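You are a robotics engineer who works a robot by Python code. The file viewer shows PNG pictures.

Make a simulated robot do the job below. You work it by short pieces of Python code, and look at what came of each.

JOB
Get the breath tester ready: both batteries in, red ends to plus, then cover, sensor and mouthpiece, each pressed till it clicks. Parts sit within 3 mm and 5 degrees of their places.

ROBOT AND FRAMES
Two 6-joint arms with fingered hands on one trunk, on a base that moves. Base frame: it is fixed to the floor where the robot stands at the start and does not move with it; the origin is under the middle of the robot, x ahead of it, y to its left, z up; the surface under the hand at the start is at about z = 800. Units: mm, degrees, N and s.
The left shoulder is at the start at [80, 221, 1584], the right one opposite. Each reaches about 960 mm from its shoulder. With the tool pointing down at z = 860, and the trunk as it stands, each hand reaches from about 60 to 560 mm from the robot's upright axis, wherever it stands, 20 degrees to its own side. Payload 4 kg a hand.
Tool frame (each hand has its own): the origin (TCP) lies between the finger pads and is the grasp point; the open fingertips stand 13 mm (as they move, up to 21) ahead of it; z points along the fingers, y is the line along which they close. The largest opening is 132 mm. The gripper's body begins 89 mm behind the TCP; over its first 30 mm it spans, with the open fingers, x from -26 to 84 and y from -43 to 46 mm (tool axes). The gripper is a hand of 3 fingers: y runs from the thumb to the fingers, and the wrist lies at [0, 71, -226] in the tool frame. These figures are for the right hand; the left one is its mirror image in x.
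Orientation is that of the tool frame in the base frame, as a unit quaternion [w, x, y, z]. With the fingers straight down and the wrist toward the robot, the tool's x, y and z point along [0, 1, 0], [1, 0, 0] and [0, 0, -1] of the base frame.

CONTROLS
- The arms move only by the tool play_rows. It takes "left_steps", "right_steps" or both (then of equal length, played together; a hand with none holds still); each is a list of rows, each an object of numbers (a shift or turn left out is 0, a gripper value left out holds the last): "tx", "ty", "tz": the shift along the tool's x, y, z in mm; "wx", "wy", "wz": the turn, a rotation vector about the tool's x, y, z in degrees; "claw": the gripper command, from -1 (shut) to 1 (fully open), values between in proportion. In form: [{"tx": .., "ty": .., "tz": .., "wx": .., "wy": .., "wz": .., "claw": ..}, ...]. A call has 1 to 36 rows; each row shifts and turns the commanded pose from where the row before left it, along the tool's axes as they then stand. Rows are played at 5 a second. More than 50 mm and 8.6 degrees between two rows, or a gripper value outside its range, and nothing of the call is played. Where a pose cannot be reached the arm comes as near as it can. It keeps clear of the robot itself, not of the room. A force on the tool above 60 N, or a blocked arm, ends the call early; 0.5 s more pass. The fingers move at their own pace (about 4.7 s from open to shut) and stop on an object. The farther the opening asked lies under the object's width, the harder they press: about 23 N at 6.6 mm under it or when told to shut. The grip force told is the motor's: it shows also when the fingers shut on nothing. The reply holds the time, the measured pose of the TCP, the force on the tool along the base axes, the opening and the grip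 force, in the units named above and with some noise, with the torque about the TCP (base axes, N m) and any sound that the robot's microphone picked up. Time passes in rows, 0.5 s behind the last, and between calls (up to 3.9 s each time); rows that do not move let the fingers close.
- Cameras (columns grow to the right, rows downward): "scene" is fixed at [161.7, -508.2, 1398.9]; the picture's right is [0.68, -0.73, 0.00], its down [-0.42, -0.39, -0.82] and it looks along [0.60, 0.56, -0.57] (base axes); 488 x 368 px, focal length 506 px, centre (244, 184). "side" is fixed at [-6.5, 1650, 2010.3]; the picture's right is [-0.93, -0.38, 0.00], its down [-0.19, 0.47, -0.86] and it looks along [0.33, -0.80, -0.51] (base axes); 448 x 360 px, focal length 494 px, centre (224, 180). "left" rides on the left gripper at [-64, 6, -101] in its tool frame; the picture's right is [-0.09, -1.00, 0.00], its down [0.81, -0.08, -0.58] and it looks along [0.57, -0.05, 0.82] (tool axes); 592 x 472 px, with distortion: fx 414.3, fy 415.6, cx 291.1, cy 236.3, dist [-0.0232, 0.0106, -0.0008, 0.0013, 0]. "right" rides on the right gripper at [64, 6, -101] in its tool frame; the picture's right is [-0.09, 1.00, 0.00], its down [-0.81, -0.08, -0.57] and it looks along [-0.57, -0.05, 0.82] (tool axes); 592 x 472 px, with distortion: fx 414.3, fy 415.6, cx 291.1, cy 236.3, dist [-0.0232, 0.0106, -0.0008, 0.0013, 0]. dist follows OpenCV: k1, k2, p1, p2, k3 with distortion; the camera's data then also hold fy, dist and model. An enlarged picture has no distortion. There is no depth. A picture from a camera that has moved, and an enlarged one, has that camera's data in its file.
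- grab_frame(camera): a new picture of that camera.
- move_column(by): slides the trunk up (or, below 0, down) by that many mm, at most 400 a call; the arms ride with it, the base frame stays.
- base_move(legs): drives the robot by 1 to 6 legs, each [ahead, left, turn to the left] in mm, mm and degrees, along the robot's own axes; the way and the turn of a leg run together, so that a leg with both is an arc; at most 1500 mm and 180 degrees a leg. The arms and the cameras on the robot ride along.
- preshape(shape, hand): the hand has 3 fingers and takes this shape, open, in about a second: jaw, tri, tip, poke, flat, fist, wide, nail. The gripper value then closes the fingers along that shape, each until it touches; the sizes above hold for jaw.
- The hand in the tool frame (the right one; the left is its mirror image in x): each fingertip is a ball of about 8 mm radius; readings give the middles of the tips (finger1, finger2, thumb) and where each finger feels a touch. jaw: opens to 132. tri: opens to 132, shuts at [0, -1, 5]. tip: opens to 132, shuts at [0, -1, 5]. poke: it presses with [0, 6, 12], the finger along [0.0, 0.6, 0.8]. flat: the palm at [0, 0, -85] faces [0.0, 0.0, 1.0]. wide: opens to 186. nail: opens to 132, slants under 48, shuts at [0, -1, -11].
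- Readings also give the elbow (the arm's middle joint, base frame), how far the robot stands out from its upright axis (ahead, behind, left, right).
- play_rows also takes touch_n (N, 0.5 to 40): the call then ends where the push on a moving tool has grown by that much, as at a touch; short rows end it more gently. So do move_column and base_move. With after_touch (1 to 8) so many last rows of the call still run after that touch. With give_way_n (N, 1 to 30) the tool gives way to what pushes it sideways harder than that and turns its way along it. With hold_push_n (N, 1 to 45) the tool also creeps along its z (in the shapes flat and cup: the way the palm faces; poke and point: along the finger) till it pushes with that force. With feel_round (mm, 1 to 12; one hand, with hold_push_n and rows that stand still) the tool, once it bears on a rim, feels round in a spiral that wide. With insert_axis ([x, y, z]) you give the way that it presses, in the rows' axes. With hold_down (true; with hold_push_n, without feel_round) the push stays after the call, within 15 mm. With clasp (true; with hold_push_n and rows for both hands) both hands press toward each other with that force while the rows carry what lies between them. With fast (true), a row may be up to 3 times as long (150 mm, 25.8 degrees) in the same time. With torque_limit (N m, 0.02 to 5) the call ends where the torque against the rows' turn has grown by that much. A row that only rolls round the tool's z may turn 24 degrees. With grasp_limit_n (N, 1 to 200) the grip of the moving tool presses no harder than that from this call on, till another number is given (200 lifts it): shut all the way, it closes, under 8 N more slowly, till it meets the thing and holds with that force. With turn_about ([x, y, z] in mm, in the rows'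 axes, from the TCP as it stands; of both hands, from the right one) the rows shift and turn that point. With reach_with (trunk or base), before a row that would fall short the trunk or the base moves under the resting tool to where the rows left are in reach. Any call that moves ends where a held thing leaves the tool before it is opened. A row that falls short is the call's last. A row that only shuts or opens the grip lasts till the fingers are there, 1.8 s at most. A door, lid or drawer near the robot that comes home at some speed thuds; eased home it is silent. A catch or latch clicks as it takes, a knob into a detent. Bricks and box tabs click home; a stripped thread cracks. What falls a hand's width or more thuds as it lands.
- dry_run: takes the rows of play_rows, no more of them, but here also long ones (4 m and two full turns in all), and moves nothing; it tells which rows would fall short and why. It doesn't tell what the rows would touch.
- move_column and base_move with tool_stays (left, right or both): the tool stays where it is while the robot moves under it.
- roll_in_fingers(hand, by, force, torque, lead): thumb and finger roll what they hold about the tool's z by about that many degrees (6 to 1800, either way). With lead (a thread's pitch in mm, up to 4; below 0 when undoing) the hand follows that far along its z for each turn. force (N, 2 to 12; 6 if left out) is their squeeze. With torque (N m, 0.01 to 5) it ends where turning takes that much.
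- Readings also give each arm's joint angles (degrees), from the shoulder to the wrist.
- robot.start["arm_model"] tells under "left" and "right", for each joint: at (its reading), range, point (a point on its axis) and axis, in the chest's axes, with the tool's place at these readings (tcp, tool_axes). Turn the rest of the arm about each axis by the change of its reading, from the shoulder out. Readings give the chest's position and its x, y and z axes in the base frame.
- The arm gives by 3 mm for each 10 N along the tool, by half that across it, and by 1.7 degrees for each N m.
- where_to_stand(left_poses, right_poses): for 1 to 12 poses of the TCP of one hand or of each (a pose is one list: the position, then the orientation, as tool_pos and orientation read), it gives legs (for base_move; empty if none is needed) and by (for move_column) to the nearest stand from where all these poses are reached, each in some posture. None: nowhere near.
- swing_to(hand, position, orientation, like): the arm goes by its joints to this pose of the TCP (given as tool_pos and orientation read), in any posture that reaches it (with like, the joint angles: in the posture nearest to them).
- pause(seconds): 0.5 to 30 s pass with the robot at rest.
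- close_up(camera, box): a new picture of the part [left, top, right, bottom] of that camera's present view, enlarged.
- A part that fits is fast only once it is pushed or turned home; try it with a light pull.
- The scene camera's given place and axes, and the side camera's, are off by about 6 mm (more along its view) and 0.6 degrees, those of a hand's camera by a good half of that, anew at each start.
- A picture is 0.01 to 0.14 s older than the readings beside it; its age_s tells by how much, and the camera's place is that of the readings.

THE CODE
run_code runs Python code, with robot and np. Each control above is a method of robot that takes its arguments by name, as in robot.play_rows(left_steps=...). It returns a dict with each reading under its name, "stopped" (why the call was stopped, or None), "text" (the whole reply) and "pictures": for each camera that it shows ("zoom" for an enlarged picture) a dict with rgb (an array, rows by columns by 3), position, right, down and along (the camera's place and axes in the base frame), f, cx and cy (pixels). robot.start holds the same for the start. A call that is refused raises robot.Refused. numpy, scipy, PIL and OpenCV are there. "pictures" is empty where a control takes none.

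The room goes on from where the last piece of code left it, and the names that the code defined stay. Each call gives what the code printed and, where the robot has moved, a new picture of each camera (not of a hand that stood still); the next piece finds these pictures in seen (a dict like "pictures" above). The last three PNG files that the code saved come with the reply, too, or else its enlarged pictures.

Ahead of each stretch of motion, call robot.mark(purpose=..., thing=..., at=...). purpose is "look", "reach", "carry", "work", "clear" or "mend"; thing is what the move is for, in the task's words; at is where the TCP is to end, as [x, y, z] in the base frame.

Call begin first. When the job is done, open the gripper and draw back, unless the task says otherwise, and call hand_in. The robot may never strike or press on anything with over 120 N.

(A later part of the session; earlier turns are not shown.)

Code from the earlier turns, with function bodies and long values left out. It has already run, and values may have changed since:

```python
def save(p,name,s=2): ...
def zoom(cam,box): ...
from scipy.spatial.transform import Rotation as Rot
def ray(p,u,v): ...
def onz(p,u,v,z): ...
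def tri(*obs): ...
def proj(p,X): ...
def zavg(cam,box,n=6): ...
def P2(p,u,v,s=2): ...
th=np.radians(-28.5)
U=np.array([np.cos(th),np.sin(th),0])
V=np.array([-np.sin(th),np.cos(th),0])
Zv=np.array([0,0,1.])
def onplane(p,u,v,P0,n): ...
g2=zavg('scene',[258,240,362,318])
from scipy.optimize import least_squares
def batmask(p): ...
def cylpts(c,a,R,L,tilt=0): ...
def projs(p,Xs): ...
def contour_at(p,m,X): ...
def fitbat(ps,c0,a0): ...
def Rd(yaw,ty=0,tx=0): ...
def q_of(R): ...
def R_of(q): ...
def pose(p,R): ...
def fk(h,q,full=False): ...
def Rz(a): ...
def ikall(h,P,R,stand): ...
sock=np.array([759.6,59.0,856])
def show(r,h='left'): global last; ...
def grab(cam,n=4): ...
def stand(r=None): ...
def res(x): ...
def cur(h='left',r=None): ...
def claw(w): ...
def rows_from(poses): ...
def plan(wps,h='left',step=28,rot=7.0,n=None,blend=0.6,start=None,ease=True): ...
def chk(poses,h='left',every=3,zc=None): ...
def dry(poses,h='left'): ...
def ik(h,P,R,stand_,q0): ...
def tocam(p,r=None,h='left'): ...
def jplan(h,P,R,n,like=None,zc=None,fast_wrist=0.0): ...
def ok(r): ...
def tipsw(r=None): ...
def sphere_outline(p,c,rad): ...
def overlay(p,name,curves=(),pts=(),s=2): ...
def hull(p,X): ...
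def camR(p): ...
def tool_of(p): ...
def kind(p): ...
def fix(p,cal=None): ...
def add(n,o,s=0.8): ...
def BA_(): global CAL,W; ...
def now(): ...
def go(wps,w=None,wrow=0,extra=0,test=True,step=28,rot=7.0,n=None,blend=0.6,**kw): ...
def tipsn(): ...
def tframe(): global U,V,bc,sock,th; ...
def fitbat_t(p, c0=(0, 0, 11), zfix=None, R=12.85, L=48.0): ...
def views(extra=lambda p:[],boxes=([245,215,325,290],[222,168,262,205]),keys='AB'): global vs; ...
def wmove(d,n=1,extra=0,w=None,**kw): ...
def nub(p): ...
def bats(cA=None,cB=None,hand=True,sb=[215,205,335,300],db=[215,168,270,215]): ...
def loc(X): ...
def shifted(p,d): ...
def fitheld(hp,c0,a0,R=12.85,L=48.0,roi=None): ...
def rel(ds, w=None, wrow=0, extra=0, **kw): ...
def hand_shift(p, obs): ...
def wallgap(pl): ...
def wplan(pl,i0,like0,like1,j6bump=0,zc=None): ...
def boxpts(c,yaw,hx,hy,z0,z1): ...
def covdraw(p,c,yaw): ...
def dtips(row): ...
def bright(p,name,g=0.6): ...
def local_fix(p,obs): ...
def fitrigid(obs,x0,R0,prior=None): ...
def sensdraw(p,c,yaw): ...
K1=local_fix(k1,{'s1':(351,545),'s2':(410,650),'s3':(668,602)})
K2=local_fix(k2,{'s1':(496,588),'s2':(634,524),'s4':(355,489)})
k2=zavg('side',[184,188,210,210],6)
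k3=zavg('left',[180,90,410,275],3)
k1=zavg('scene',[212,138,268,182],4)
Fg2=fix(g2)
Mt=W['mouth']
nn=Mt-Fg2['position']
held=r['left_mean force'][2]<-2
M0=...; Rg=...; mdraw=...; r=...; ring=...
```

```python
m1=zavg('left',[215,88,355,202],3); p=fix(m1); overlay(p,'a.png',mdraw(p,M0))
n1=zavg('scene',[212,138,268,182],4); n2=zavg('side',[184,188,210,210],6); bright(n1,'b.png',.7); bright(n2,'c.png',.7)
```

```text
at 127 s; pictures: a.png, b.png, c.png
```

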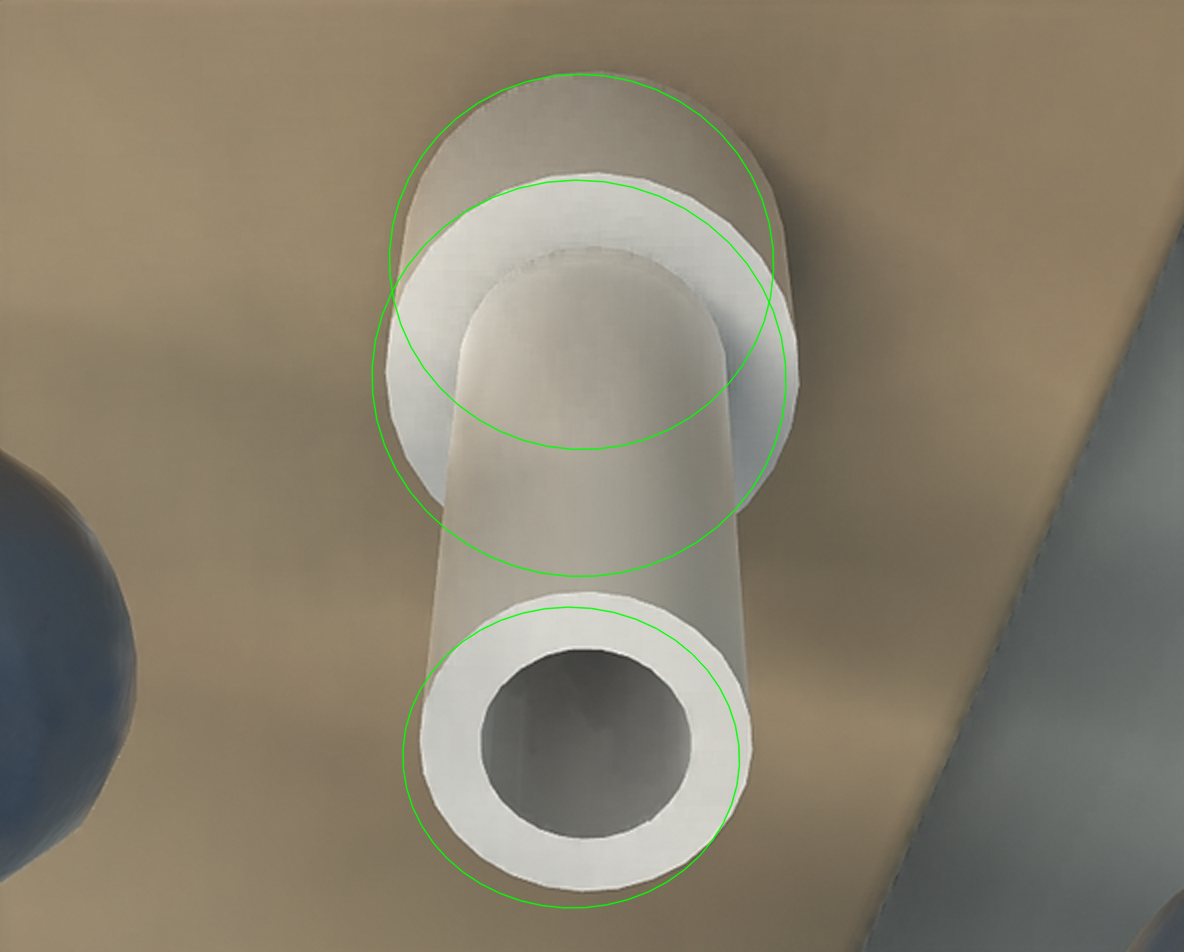

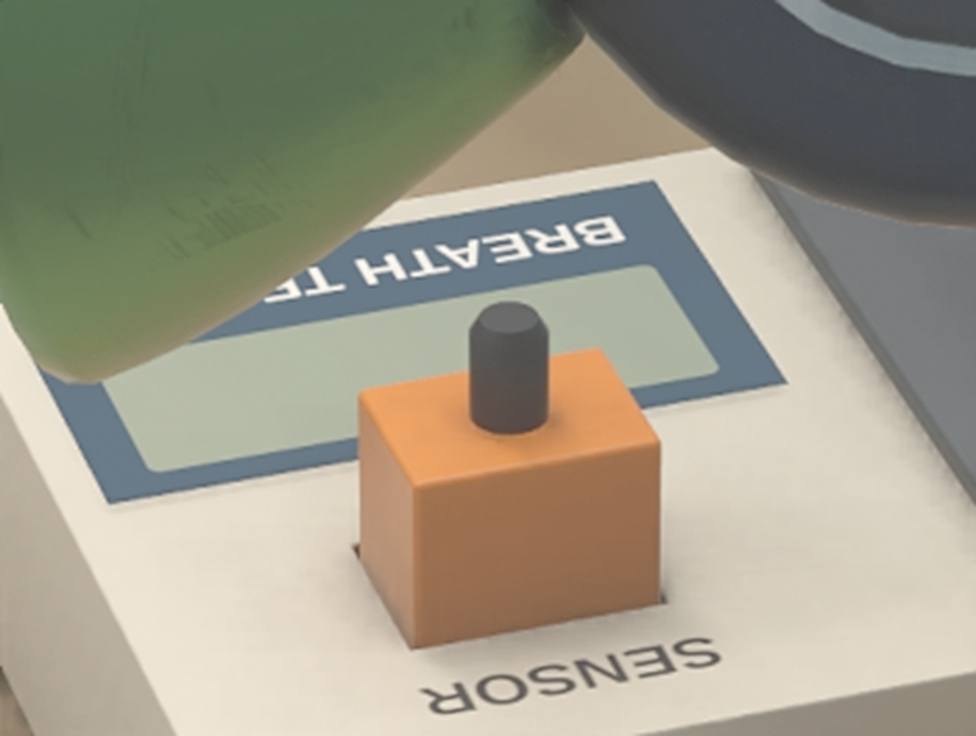

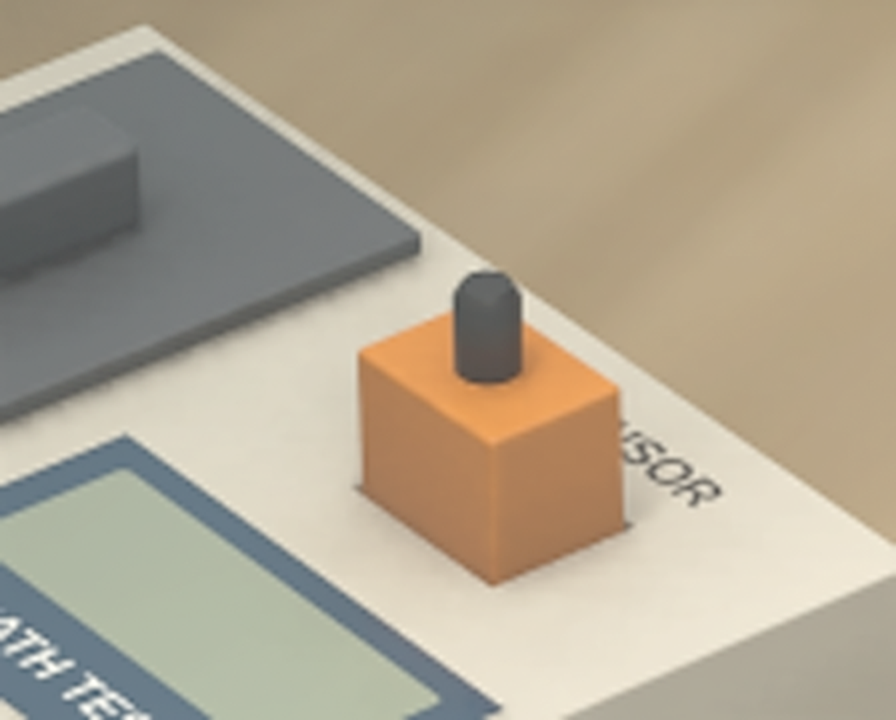

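```python
NP,e=tri(P2(K1,509,317),P2(K2,487,283)); print('stub top',NP,loc(NP)-loc(sock),e)
obs=[(K1,(-15,11,35),(358,393)),(K1,(-15,-11,35),(415,489)),(K1,(15,-11,35),(663,442)),(K1,(15,11,35),(602,347)),(K2,(-15,-11,35),(621,388)),(K2,(-15,11,35),(492,443)),(K2,(15,11,35),(357,353))]
c,w,e=fitrigid(obs,sock+[0,0,-14],Rz(th)); print('sensor',loc(c)-loc(sock),w)
def fitrings(obs,c0,tilt_prior=None):
    # obs: (picture, height on the part, radius, pixels at 2x)
    def res(x):
        R=Rot.from_rotvec(np.radians([x[3],x[4],0])).as_matrix(); n=R[:,2]; o=[]
        for p,z,rad,uvs in obs:
            c=x[:3]+z*n
            for uv in uvs: o.append(np.linalg.norm(onplane(*P2(p,*uv),c,n)-c)-rad)
        return np.r_[np.array(o)/0.08,x[3:5]/(tilt_prior or 100)]
    r=least_squares(res,[*c0,0,0]); return r.x[:3],r.x[3:],r.fun*0.08
P,R=now(); p=fix(m1)
c,w,e=fitrings([(p,0,10,[(595,71),(460,125),(730,125)]),(p,15.8,10,[(386,372),(799,372),(595,173)]),(p,54.7,6.5,[(420,742),(752,742),(586,592),(586,891)])],M0,0.15); print(c,w,e.round(2).tolist(),R.T@(c-P))
Pg=c+[0,0,16.0]-2.3*Rg[:,1]
r=go([(Pg+[0,0,40],Rg),(Pg,Rg)],step=15,w=31)
m2=zavg('left',[170,130,400,440],3); p=fix(m2); overlay(p,'a.png',mdraw(p,M0))
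m3=zavg('scene',[270,270,345,330],3); bright(m3,'b.png',.8)
```

```text
stub top [754.7  55.3 895.1] [ 0.4  0.1 35. ] [0.1, 0.1]
sensor [  0.3  -0.1 -13.5] [-0.2  0.2  0.6]
[ 600.4 -224.6  811.3] [-0.2  0.2] [-0.04, -0.04, 0.03, 0.05, 0.03, -0.04, 0.06, 0.04, 0.1, 0.02, -0.09, 0.12] [-0.8  1.1 77.6]
t 128.9 stopped None | pos [597.7, -225.6, 826.3] F [0.4, -0.5, 0.2] T [-0.02, 0.0, -0.01] w 29.7 g 0.1
  yaw 99.9 z [-0.003, 0.008, -1.0] q [-17.6, 18.7, 0.0, 74.0, 24.6, -60.6, 139.5] tips [[-12.2, 23.5, 6.5], [11.3, 24.7, 5.8], [1.0, -24.0, 4.1]] elbow [344.5, 89.3, 1075.1] chest [63.3, 40.3, 1420.6]
   left joints allow a turn about the tool's z of [110.0, -20.0]
  cam-derived [ 599.9 -227.   828.1] aim [ 600.8 -226.9  827.3]
at 129 s; pictures: scene, left, side, a.png, b.png
```

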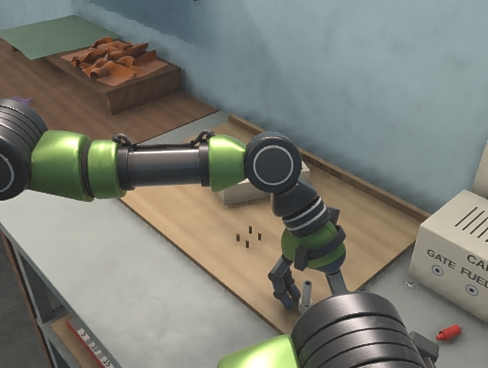

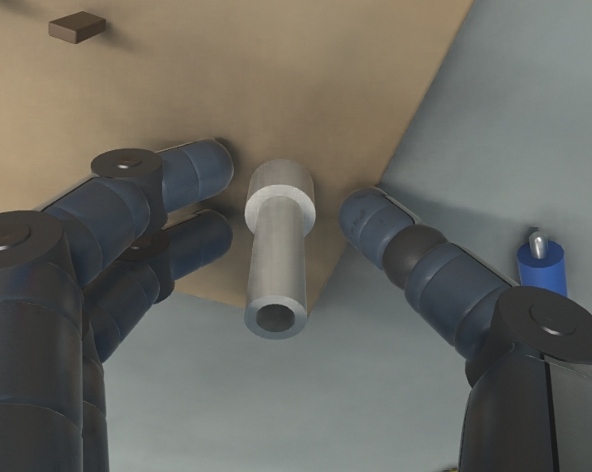

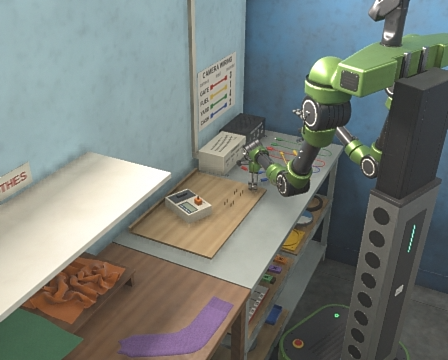

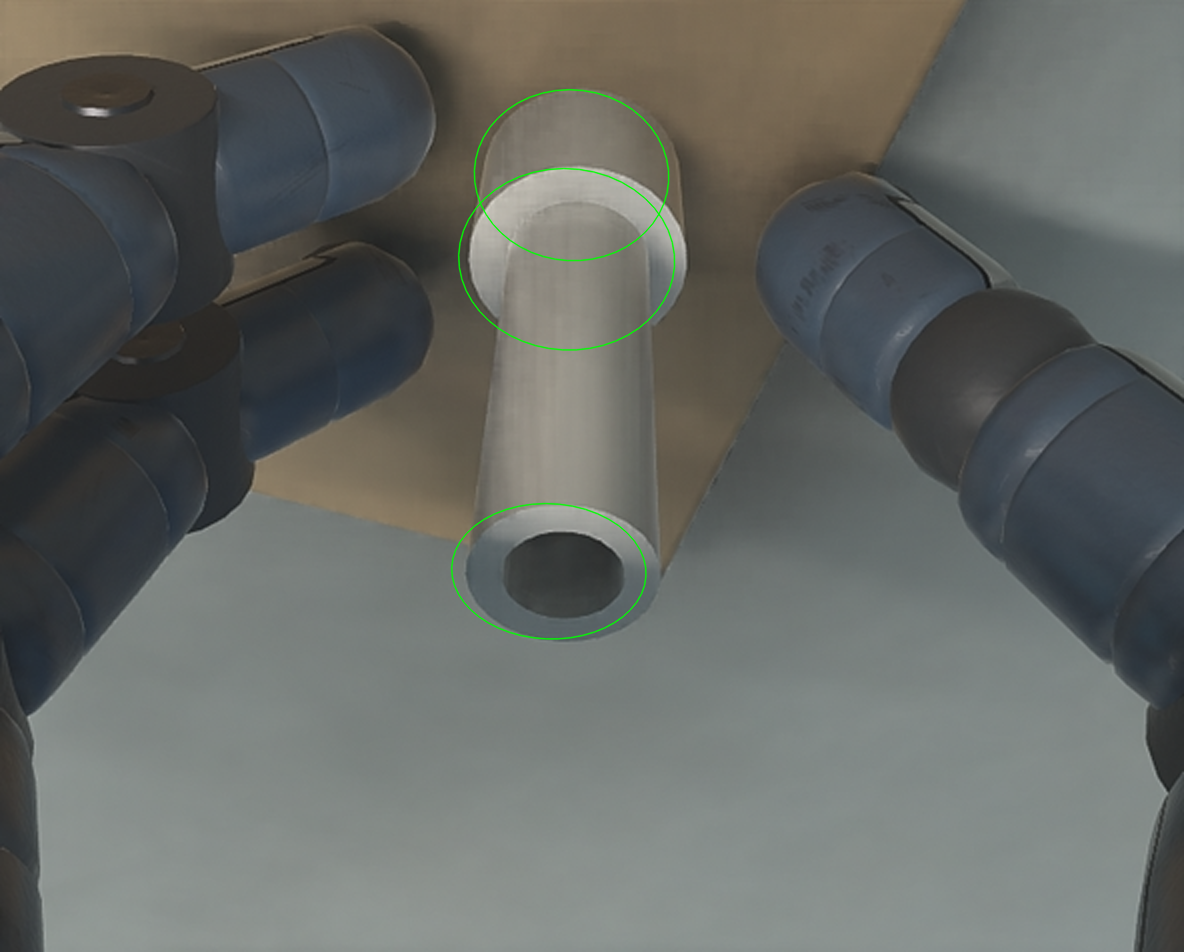

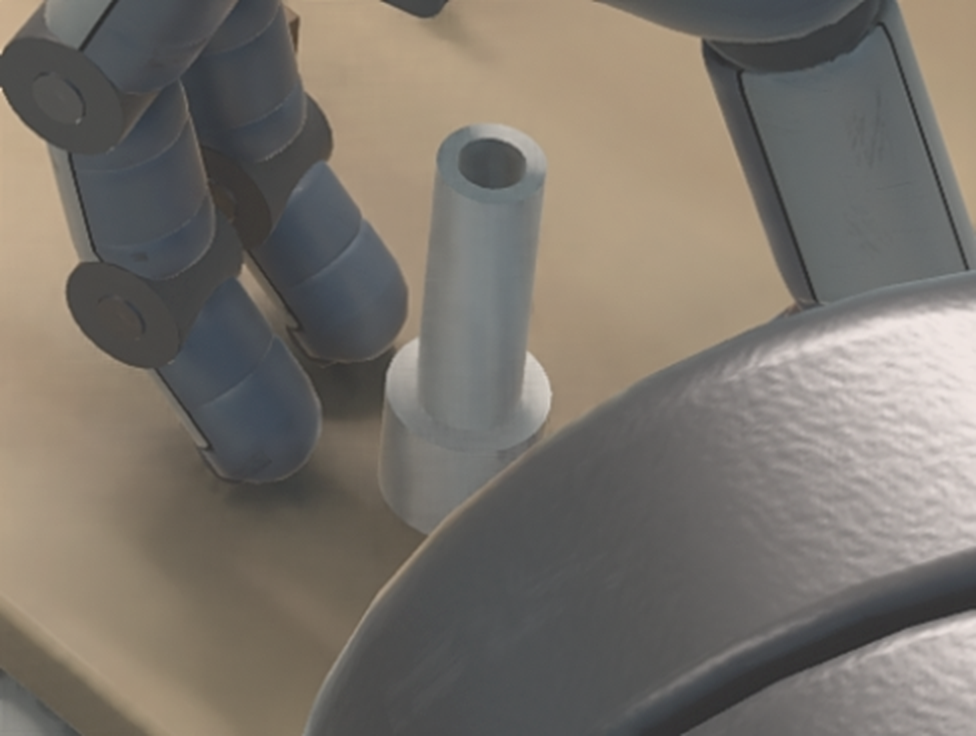

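```python
P,R=now(); p=fix(m2)
c,w,e=fitrings([(p,0,10,[(582,89)]),(p,15.8,10,[(468,257),(687,257),(578,167)]),(p,54.7,6.5,[(466,572),(661,575),(563,505),(563,641)])],M0,0.15); t=R.T@(c-P); print(c,w,e.round(2).tolist(),t)
r=show(robot.play_rows(left_steps=[{'tx':float(t[0]),'ty':float(t[1]-2.3),'tz':float(t[2]-16.2),'claw':claw(22)},{},{'claw':-1},{}],grasp_limit_n=18))
m2=zavg('left',[170,130,400,440],3); bright(m2,'a.png',.8)
m3=zavg('scene',[270,270,345,330],3); bright(m3,'b.png',.8)
```

```text
[ 601.1 -224.8  813.2] [-0.1  0.2] [-0.02, 0.08, 0.08, -0.05, 0.05, 0.05, 0.07, 0.01, -0.03, 0.1] [-1.5  1.9 14.9]
t 130.9 stopped None | pos [601.0, -225.2, 828.2] F [-0.1, 0.2, -0.1] T [0.02, 0.02, -0.03] w 11.7 g 12.6
  yaw 99.9 z [-0.003, 0.008, -1.0] q [-17.4, 18.8, 0.0, 73.9, 24.7, -60.8, 139.3] tips [[-12.0, 12.8, 6.0], [12.3, 13.8, 4.8], [-0.3, -12.7, 2.7]] elbow [344.6, 88.1, 1079.2] chest [63.2, 40.4, 1420.6]
   left_mean force [-0.13, -0.22, -0.06]
   left_touch [[-7.2, 9.1, 4.7], [7.5, 10.8, 5.7], [0.8, -7.1, 3.9]]
   right_mean force [-0.02, -0.17, 0.03]
   left joints allow a turn about the tool's z of [110.0, -20.0]
at 131 s; pictures: scene, left, side, a.png, b.png
```

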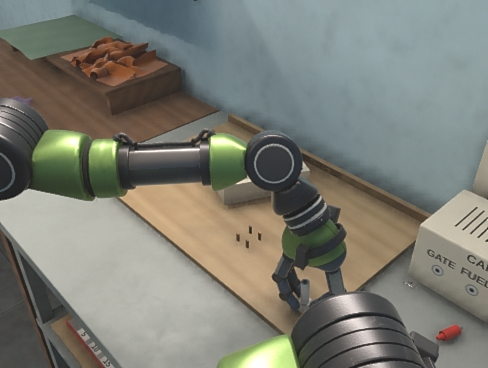

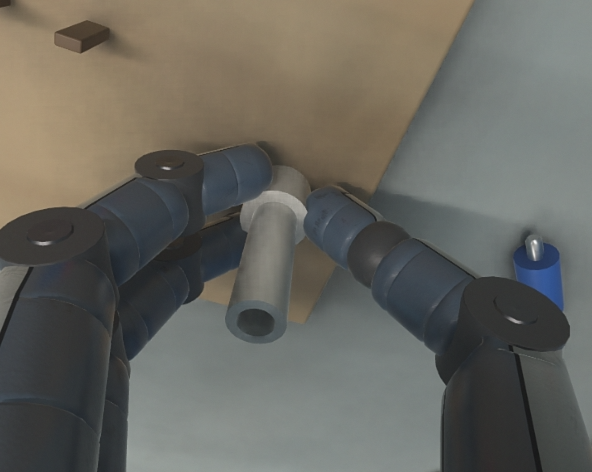

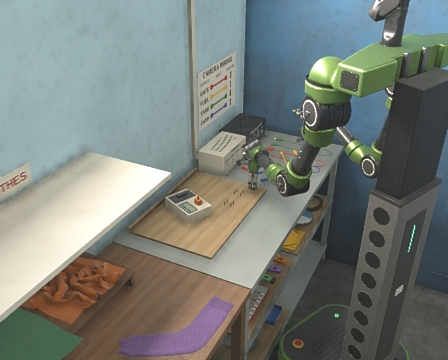

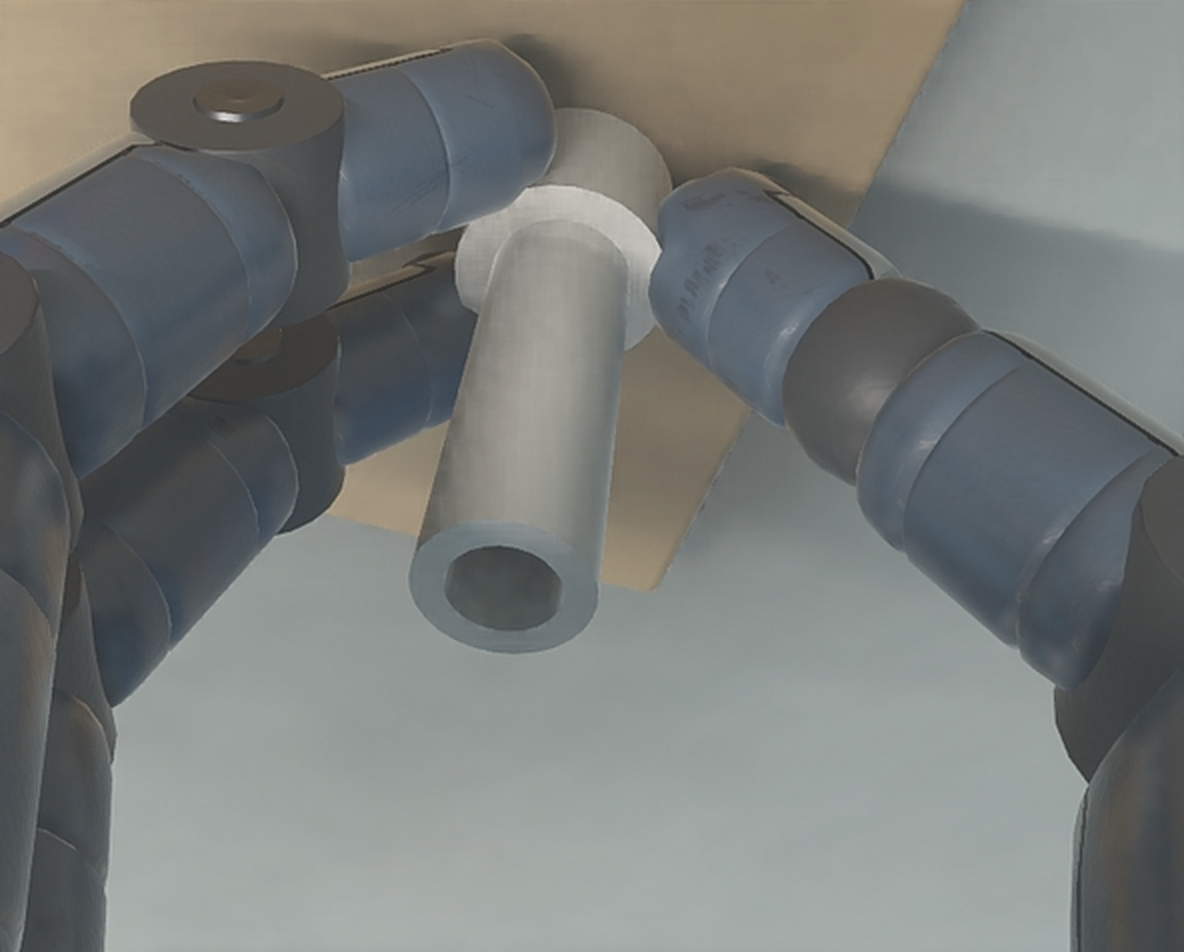

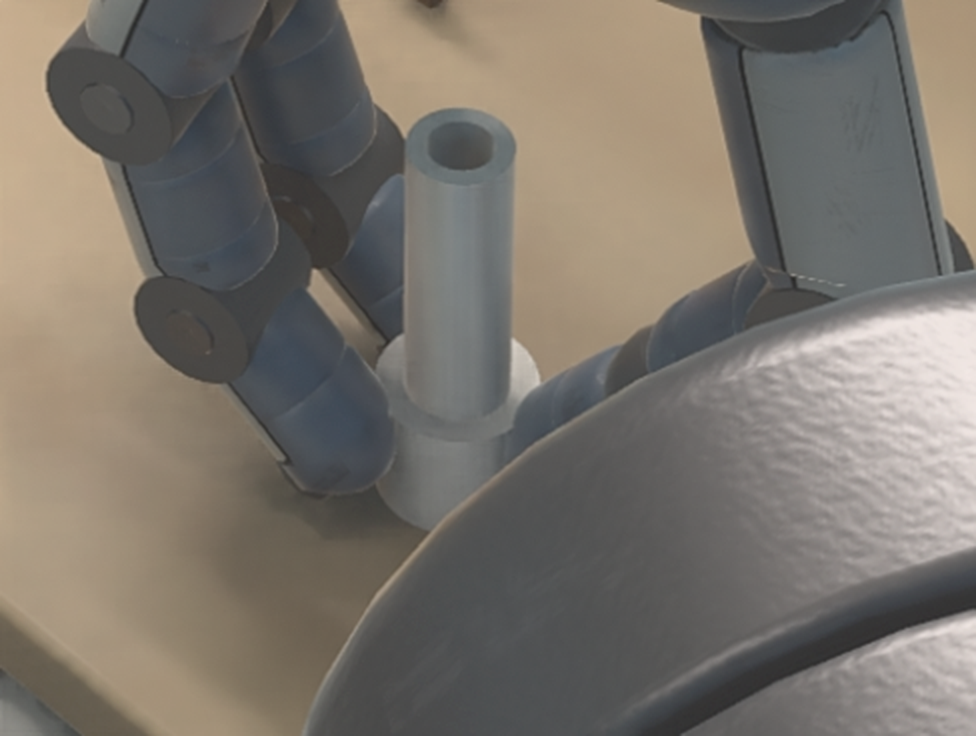

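```python
def inhand(pic,obs,c0):
    P,R=tool_of(pic); p=fix(pic)
    c,w,e=fitrings([(p,*o) for o in obs],P+R@np.array(c0,float)); n=Rot.from_rotvec(np.radians([*w,0])).as_matrix()[:,2]
    t=R.T@(c-P); nt=R.T@n; print('foot in tool',t,'axis',nt.round(3).tolist(),'world tilt',w,np.abs(e[:-2]).max().round(2)); return t,nt
mt,mn=inhand(m2,[(0,10,[(580,108),(650,140)]),(15.8,10,[(454,270),(562,185),(640,216),(640,338)]),(54.7,6.5,[(408,585),(600,590),(506,521),(504,654)]),(54.7,4.1,[(444,587),(562,589),(503,546),(503,630)])],[0,2.3,16])
def upright(yaw,nt):
    R=Rd(yaw); n=R@nt; ax=np.cross(n,Zv); return Rot.from_rotvec(ax/np.linalg.norm(ax)*np.arcsin(np.linalg.norm(ax))).as_matrix()@R
Rp=upright(90,mn); Pp=NP+[0,0,-14]-Rp@mt
robot.mark(purpose='carry',thing='mouthpiece',at=Pp.tolist())
r=rel([[0,0,3],[0,0,6]])
if ok(r):
    P,R=now()
    r=go([(P+[0,0,30],R),(Pp+[-45,-80,42],Rp),(Pp+[0,0,36],Rp),(Pp+[0,0,26],Rp)],step=26,blend=0.5)
m2=zavg('left',[170,110,400,350],3); bright(m2,'a.png',.8)
k1=zavg('scene',[212,124,268,182],4); k2=zavg('side',[182,178,214,210],6); bright(k1,'b.png',.7); bright(k2,'c.png',.7)
```

```text
foot in tool [ 0.5  2.3 14.9] axis [-0.005, 0.07, -0.998] world tilt [-3.8 -0.3] 0.14
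t 131.7 stopped None | pos [600.4, -225.2, 837.0] F [-0.9, 0.6, 0.1] T [0.02, -0.04, 0.02] w 11.6 g 12.5
  yaw 99.9 z [-0.001, 0.006, -1.0] q [-17.3, 18.8, 0.0, 75.5, 24.4, -62.2, 139.9] tips [[-12.0, 12.8, 6.0], [12.3, 13.8, 4.8], [-0.3, -12.7, 2.7]] elbow [344.8, 90.1, 1076.3] chest [63.2, 40.4, 1420.6]
   left_touch [[-6.9, 9.0, 4.1], [7.1, 11.3, 5.7], [1.0, -7.3, 3.8]]
   left joints allow a turn about the tool's z of [120.0, -20.0]
t 136.3 stopped None | pos [751.3, 48.4, 922.5] F [-0.6, -0.3, 0.4] T [-0.02, 0.0, 0.01] w 12.2 g 12.4
  yaw 90.4 z [0.01, 0.074, -0.997] q [17.4, 23.1, 0.0, 84.1, 35.2, -97.2, 108.5] tips [[-11.7, 11.9, 5.3], [12.3, 13.8, 4.8], [-0.3, -12.7, 2.7]] elbow [415.2, 166.4, 1088.0] chest [64.9, 42.1, 1420.0]
   left_touch [[-7.1, 9.2, 4.2], [6.1, 11.3, 4.7], [0.8, -6.8, 4.3]]
   left joints allow a turn about the tool's z of [30.0, -60.0]
  cam-derived [753.4  49.8 924. ] aim [755.2  51.9 921.9]
at 136 s; pictures: scene, left, side, a.png, b.png, c.png
```

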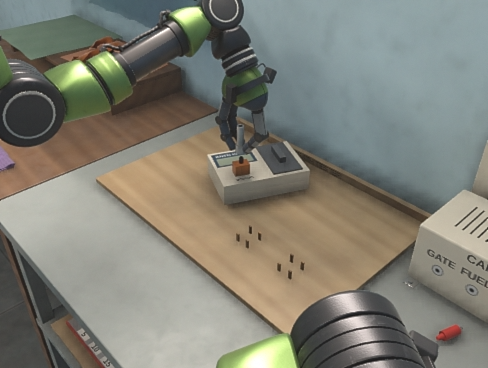

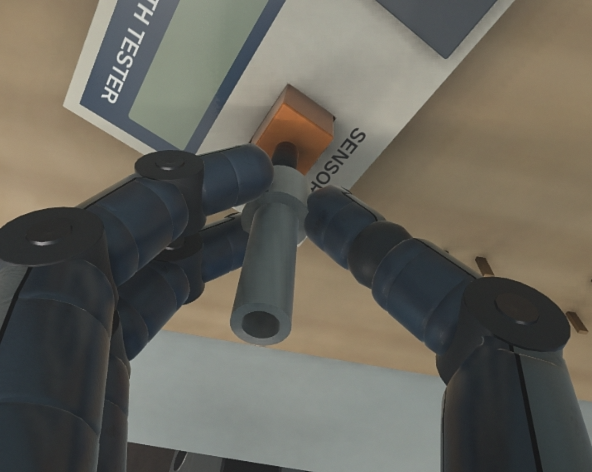

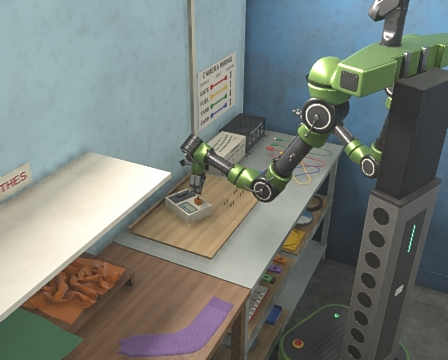

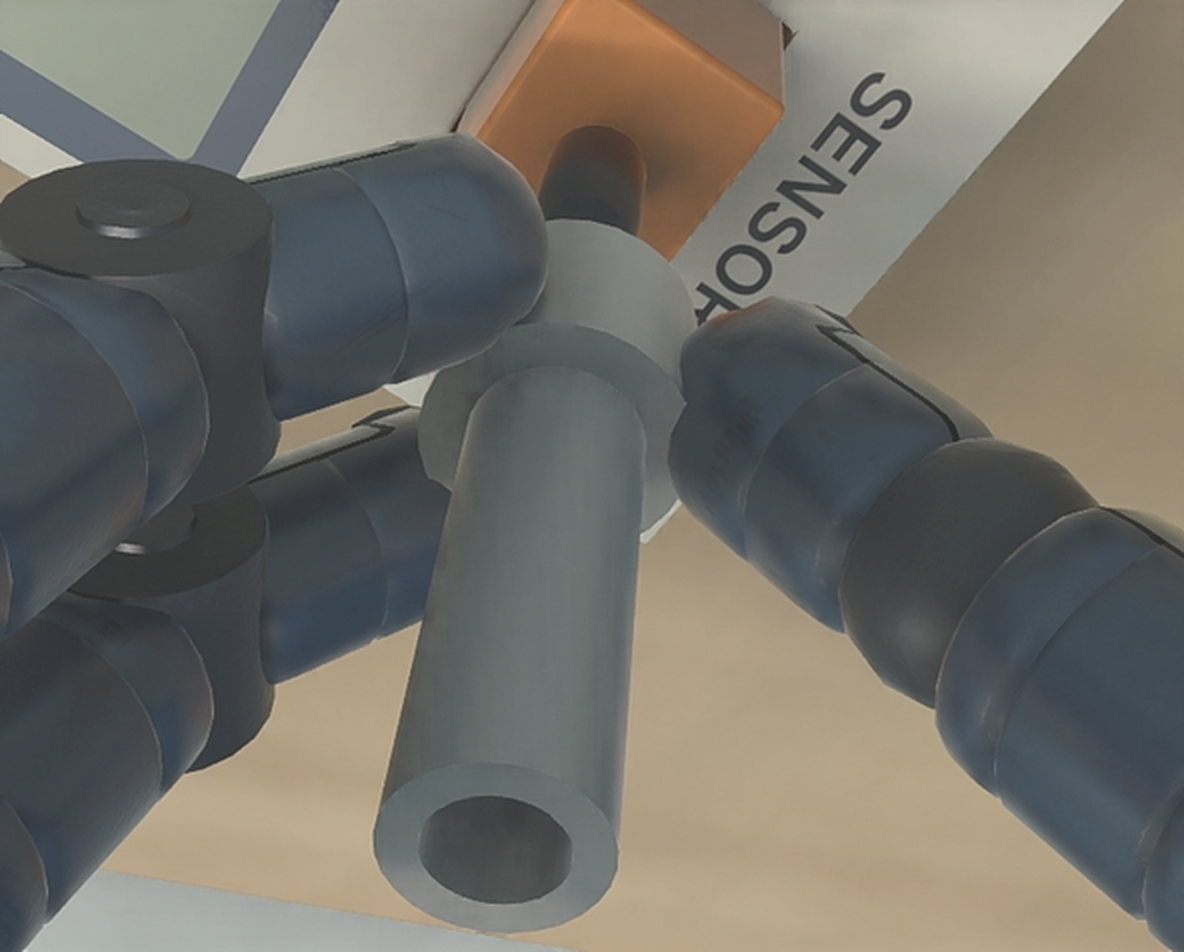

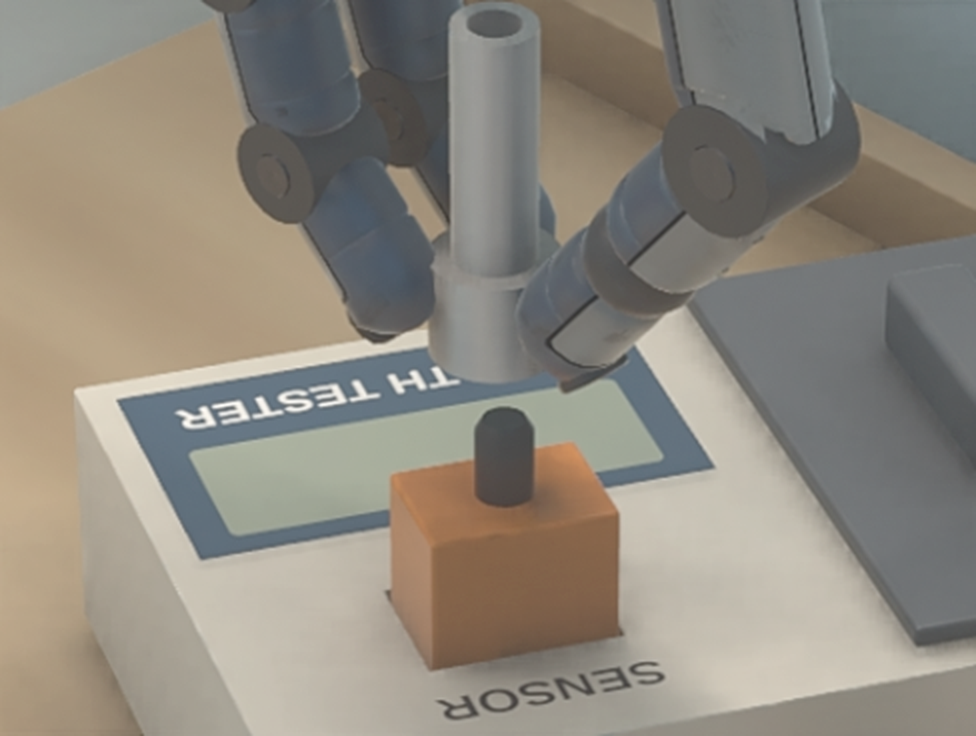

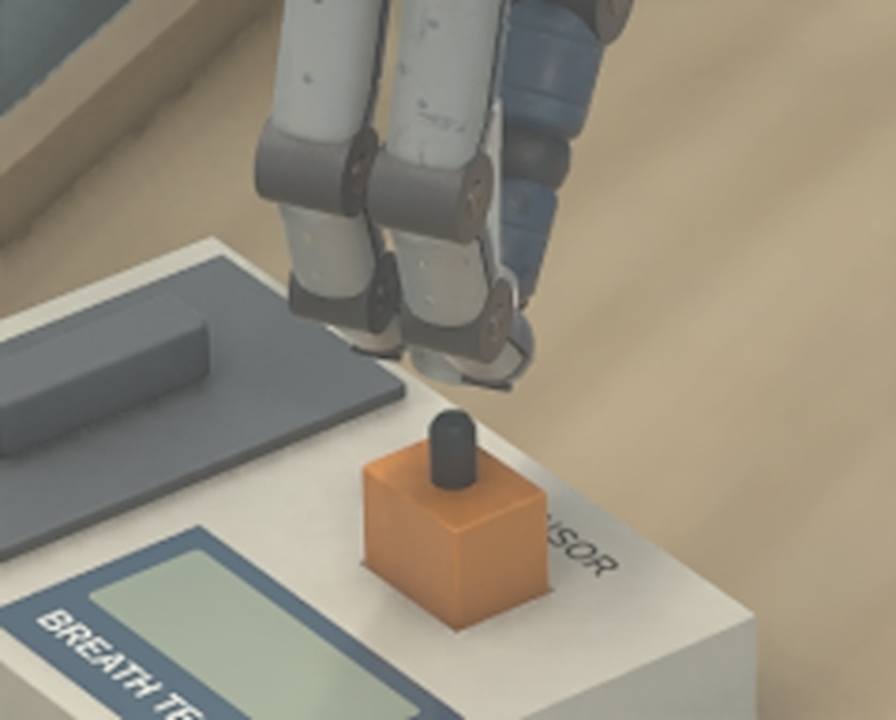

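```python
K1=local_fix(k1,{'s1':(385,591),'s2':(431,670),'s3':(625,634),'top_FL':(74,389)}); print((proj(K1,NP)+.5)*2-.5)
ST=sock+0.3*U-0.1*V+[0,0,21.3]; SR=Rz(th+0.3); SBASE=np.array([NP[0],NP[1],ST[2]])
def joint(hpic,hrings,srings,hpts,hstub,c0,tprior=100):
    p0=fix(hpic)
    def res(x):
        p=shifted(p0,x[5:8]); n=Rot.from_rotvec(np.radians([x[3],x[4],0])).as_matrix()[:,2]; o=[]
        for pp,rs,s in((p,hrings,.1),(K1,srings,.2)):
            for z,rad,uvs in rs:
                c=x[:3]+z*n
                for uv in uvs: o.append((np.linalg.norm(onplane(*P2(pp,*uv),c,n)-c)-rad)/s)
        for X,uv in hpts: o+=list((onz(*P2(p,*uv),X[2])-X)[:2]/.25)
        for uv in hstub: o.append((np.linalg.norm(onz(*P2(p,*uv),SBASE[2])-SBASE)-4.55)/.12)
        return np.r_[o,x[5:8]/2,x[3:5]/tprior]
    r=least_squares(res,[*c0,0,0,0,0,0]); sd=np.sqrt(np.diag(np.linalg.inv(r.jac.T@r.jac)))
    print('foot-stub',(r.x[:3]-NP).round(2).tolist(),'tilt',r.x[3:5],'d',r.x[5:],'sd',sd.round(2).tolist(),'res',r.fun); return r.x
HR=[(0,10,[(575,219),(660,258)]),(15.8,10,[(418,430),(560,323),(655,362),(660,518)]),(54.7,6.5,[(373,838),(619,855),(497,763),(496,932)]),(54.7,4.1,[(419,848),(573,851),(496,796),(496,903)])]
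x=joint(m2,HR,[(0,10,[(428,345),(495,383)]),(15.8,10,[(495,291)]),(54.7,6.5,[(448,25),(540,25)]),(54.7,4.1,[(466,25),(523,25),(494,10),(494,39)])],
 [(ST+SR@[15,-11,0],(785,109)),(W['s3'],(797,35))],[(596,126),(645,165),(549,160)],NP+[0,0,13])
P,R=now(); n=Rot.from_rotvec(np.radians([x[3],x[4],0])).as_matrix()[:,2]; mt=R.T@(x[:3]-P-x[5:]); mn=R.T@n; print(mt,mn.round(3).tolist())
K2=local_fix(k2,{'s1':(457,632),'s2':(554,590),'s4':(360,564),'top_right':(214,236),'top_near':(755,614)})
def mdraw2(p,x):
    R=Rot.from_rotvec(np.radians([x[3],x[4],0])).as_matrix()
    return [projs(p,x[:3]+ring(np.array([0,0,z]),rad)@R.T) for z,rad in((0,10),(15.8,10),(54.7,6.5))]
overlay(K2,'c.png',mdraw2(K2,x),[proj(K2,NP)])
hp=shifted(fix(grab('left',2)),x[5:]); overlay(hp,'a.png',mdraw2(hp,x)+sensdraw(hp,ST,th+.3)[:1],[proj(hp,W[k]) for k in('top_FL','s3','s4')])
```

```text
pix off [[0.5, 0.3], [1.4, -0.3], [0.3, -0.3], [0.4, -0.4]]
[505.3 417.1]
foot-stub [-2.15, -0.24, 13.54] tilt [ 1.2 -0.9] d [-0.   1.9 -0.1] sd [0.1, 0.1, 0.08, 0.1, 0.13, 0.12, 0.07, 0.22] res [ 1.2 -1.1 -0.6  0.1  0.6  0.1  0.3  0.7  0.5  0.7 -0.1  0.4  0.6  0.5
  0.7  1.2 -0.4  1.5 -0.2  0.5 -0.4  1.1 -0.   1.1  2.4 -0.4 -0.8 -1.5
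 -0.6  0.4 -0.   0.9 -0.1  0.  -0. ]
[ 0.9  2.3 15.4] [0.006, 0.053, -0.999]
pix off [[-0.9, -0.1], [-1.9, -0.2], [-0.1, 0.6], [-0.2, -0.8], [-0.4, -0.3]]
at 136 s; pictures: c.png, a.png
```

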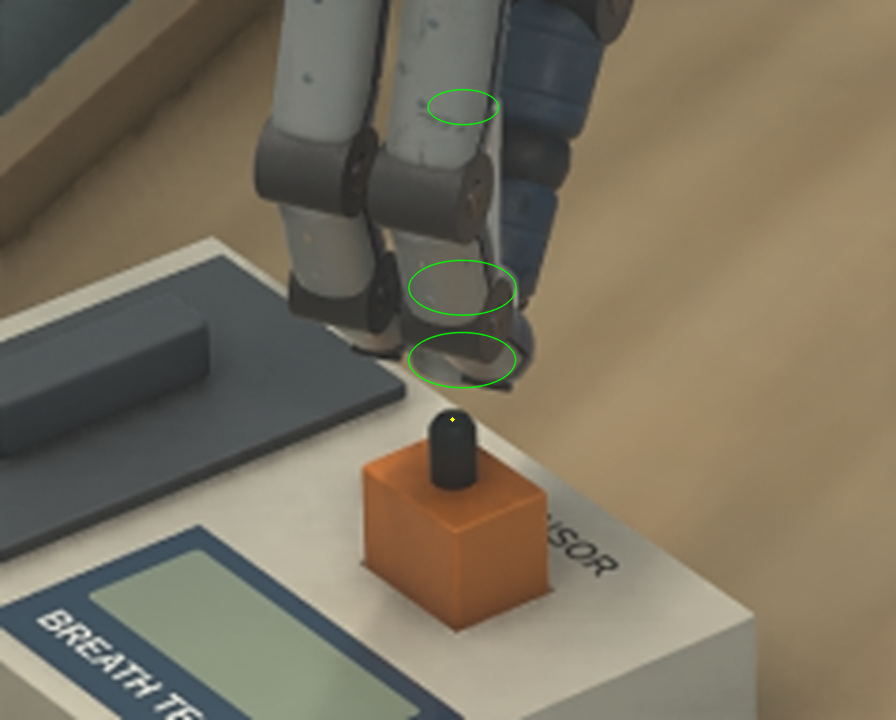

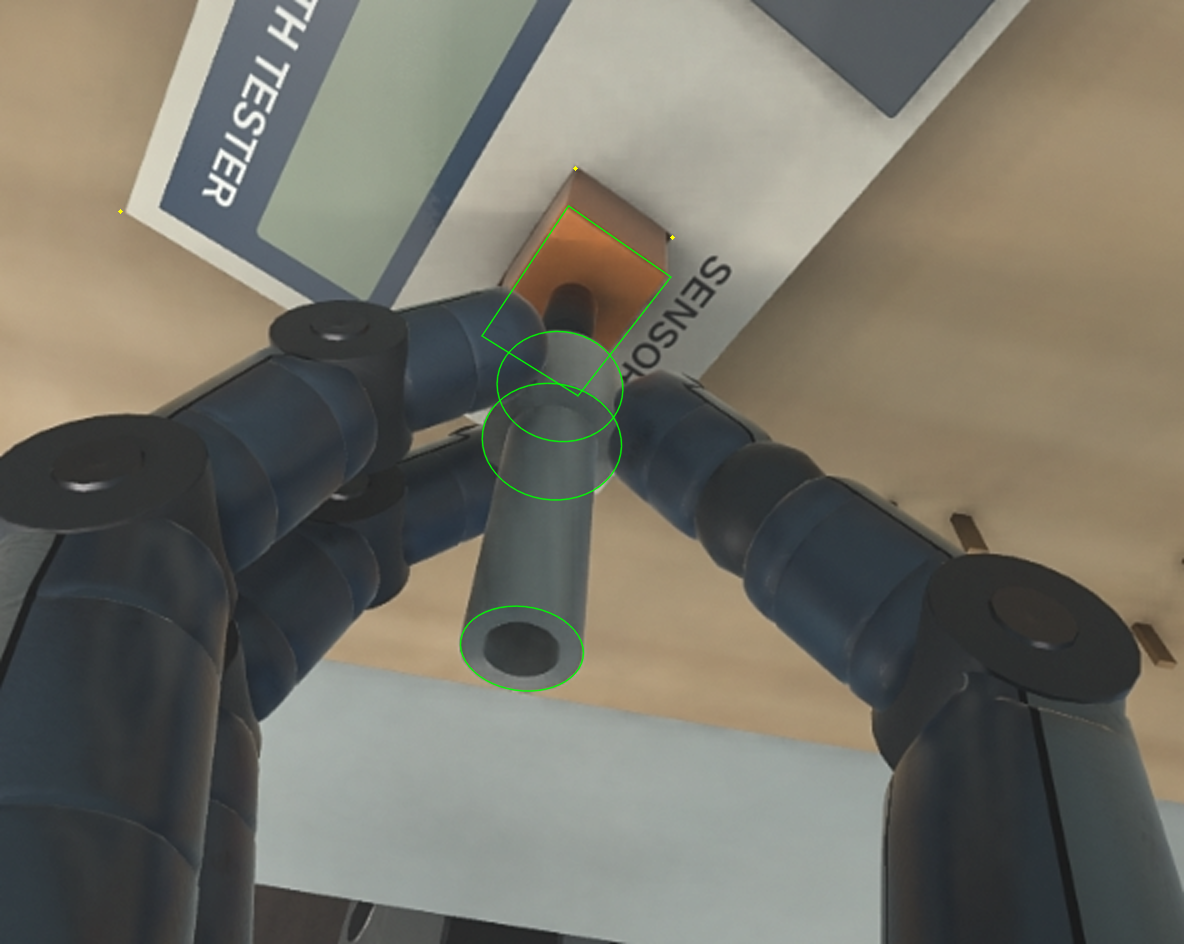

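```python
print(x, mt, mn, NP)
print(now())
```

```text
[752.6  55.  908.7   1.2  -0.9  -0.    1.9  -0.1] [ 0.9  2.3 15.4] [ 0.   0.1 -1. ] [754.7  55.3 895.1]
(array([753.4,  49.8, 924. ]), array([[-1. , -0. ,  0. ],
       [-0. ,  1. ,  0.1],
       [-0. ,  0.1, -1. ]]))
at 136 s; pictures: none, as the robot has not moved
```

```python
P,R=now(); foot=P+R@mt
dR=Rot.from_rotvec(np.radians([-1.2,0.9,0])).as_matrix(); R2=dR@R
shift=np.array([2.15,0.24,-11.0]); Pt=foot+shift-R2@mt
print(foot,Pt)
robot.mark(purpose='carry',thing='mouthpiece',at=[float(v) for v in Pt])
r=go([(Pt,R2)],n=3,extra=1)
hp=zavg('left',[170,110,400,350],6); bright(hp,'a.png',0.6)
sp=zavg('scene',[212,124,268,182],8); bright(sp,'b.png',0.7)
dp=zavg('side',[182,178,214,210],8); bright(dp,'c.png',0.7)
```

```text
[752.6  53.2 908.8] [755.8  50.3 913. ]
t 137.4 stopped None | pos [754.7, 49.7, 911.4] F [-0.1, 0.6, 0.5] T [0.01, -0.03, -0.01] w 12.2 g 12.1
  yaw 90.2 z [-0.008, 0.05, -0.999] q [18.3, 23.7, 0.0, 81.0, 36.8, -96.0, 107.1] tips [[-11.7, 11.9, 5.3], [12.3, 13.8, 4.8], [-0.3, -12.7, 2.7]] elbow [417.0, 169.1, 1092.7] chest [64.8, 42.2, 1420.0]
   left_touch [[-6.5, 8.8, 3.6], [6.7, 10.9, 5.0], [1.4, -6.9, 4.5]]
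   left joints allow a turn about the tool's z of [30.0, -60.0]
  cam-derived [756.9  49.3 912.2] aim [755.8  50.3 913. ]
at 137 s; pictures: scene, left, side, a.png, b.png, c.png
```

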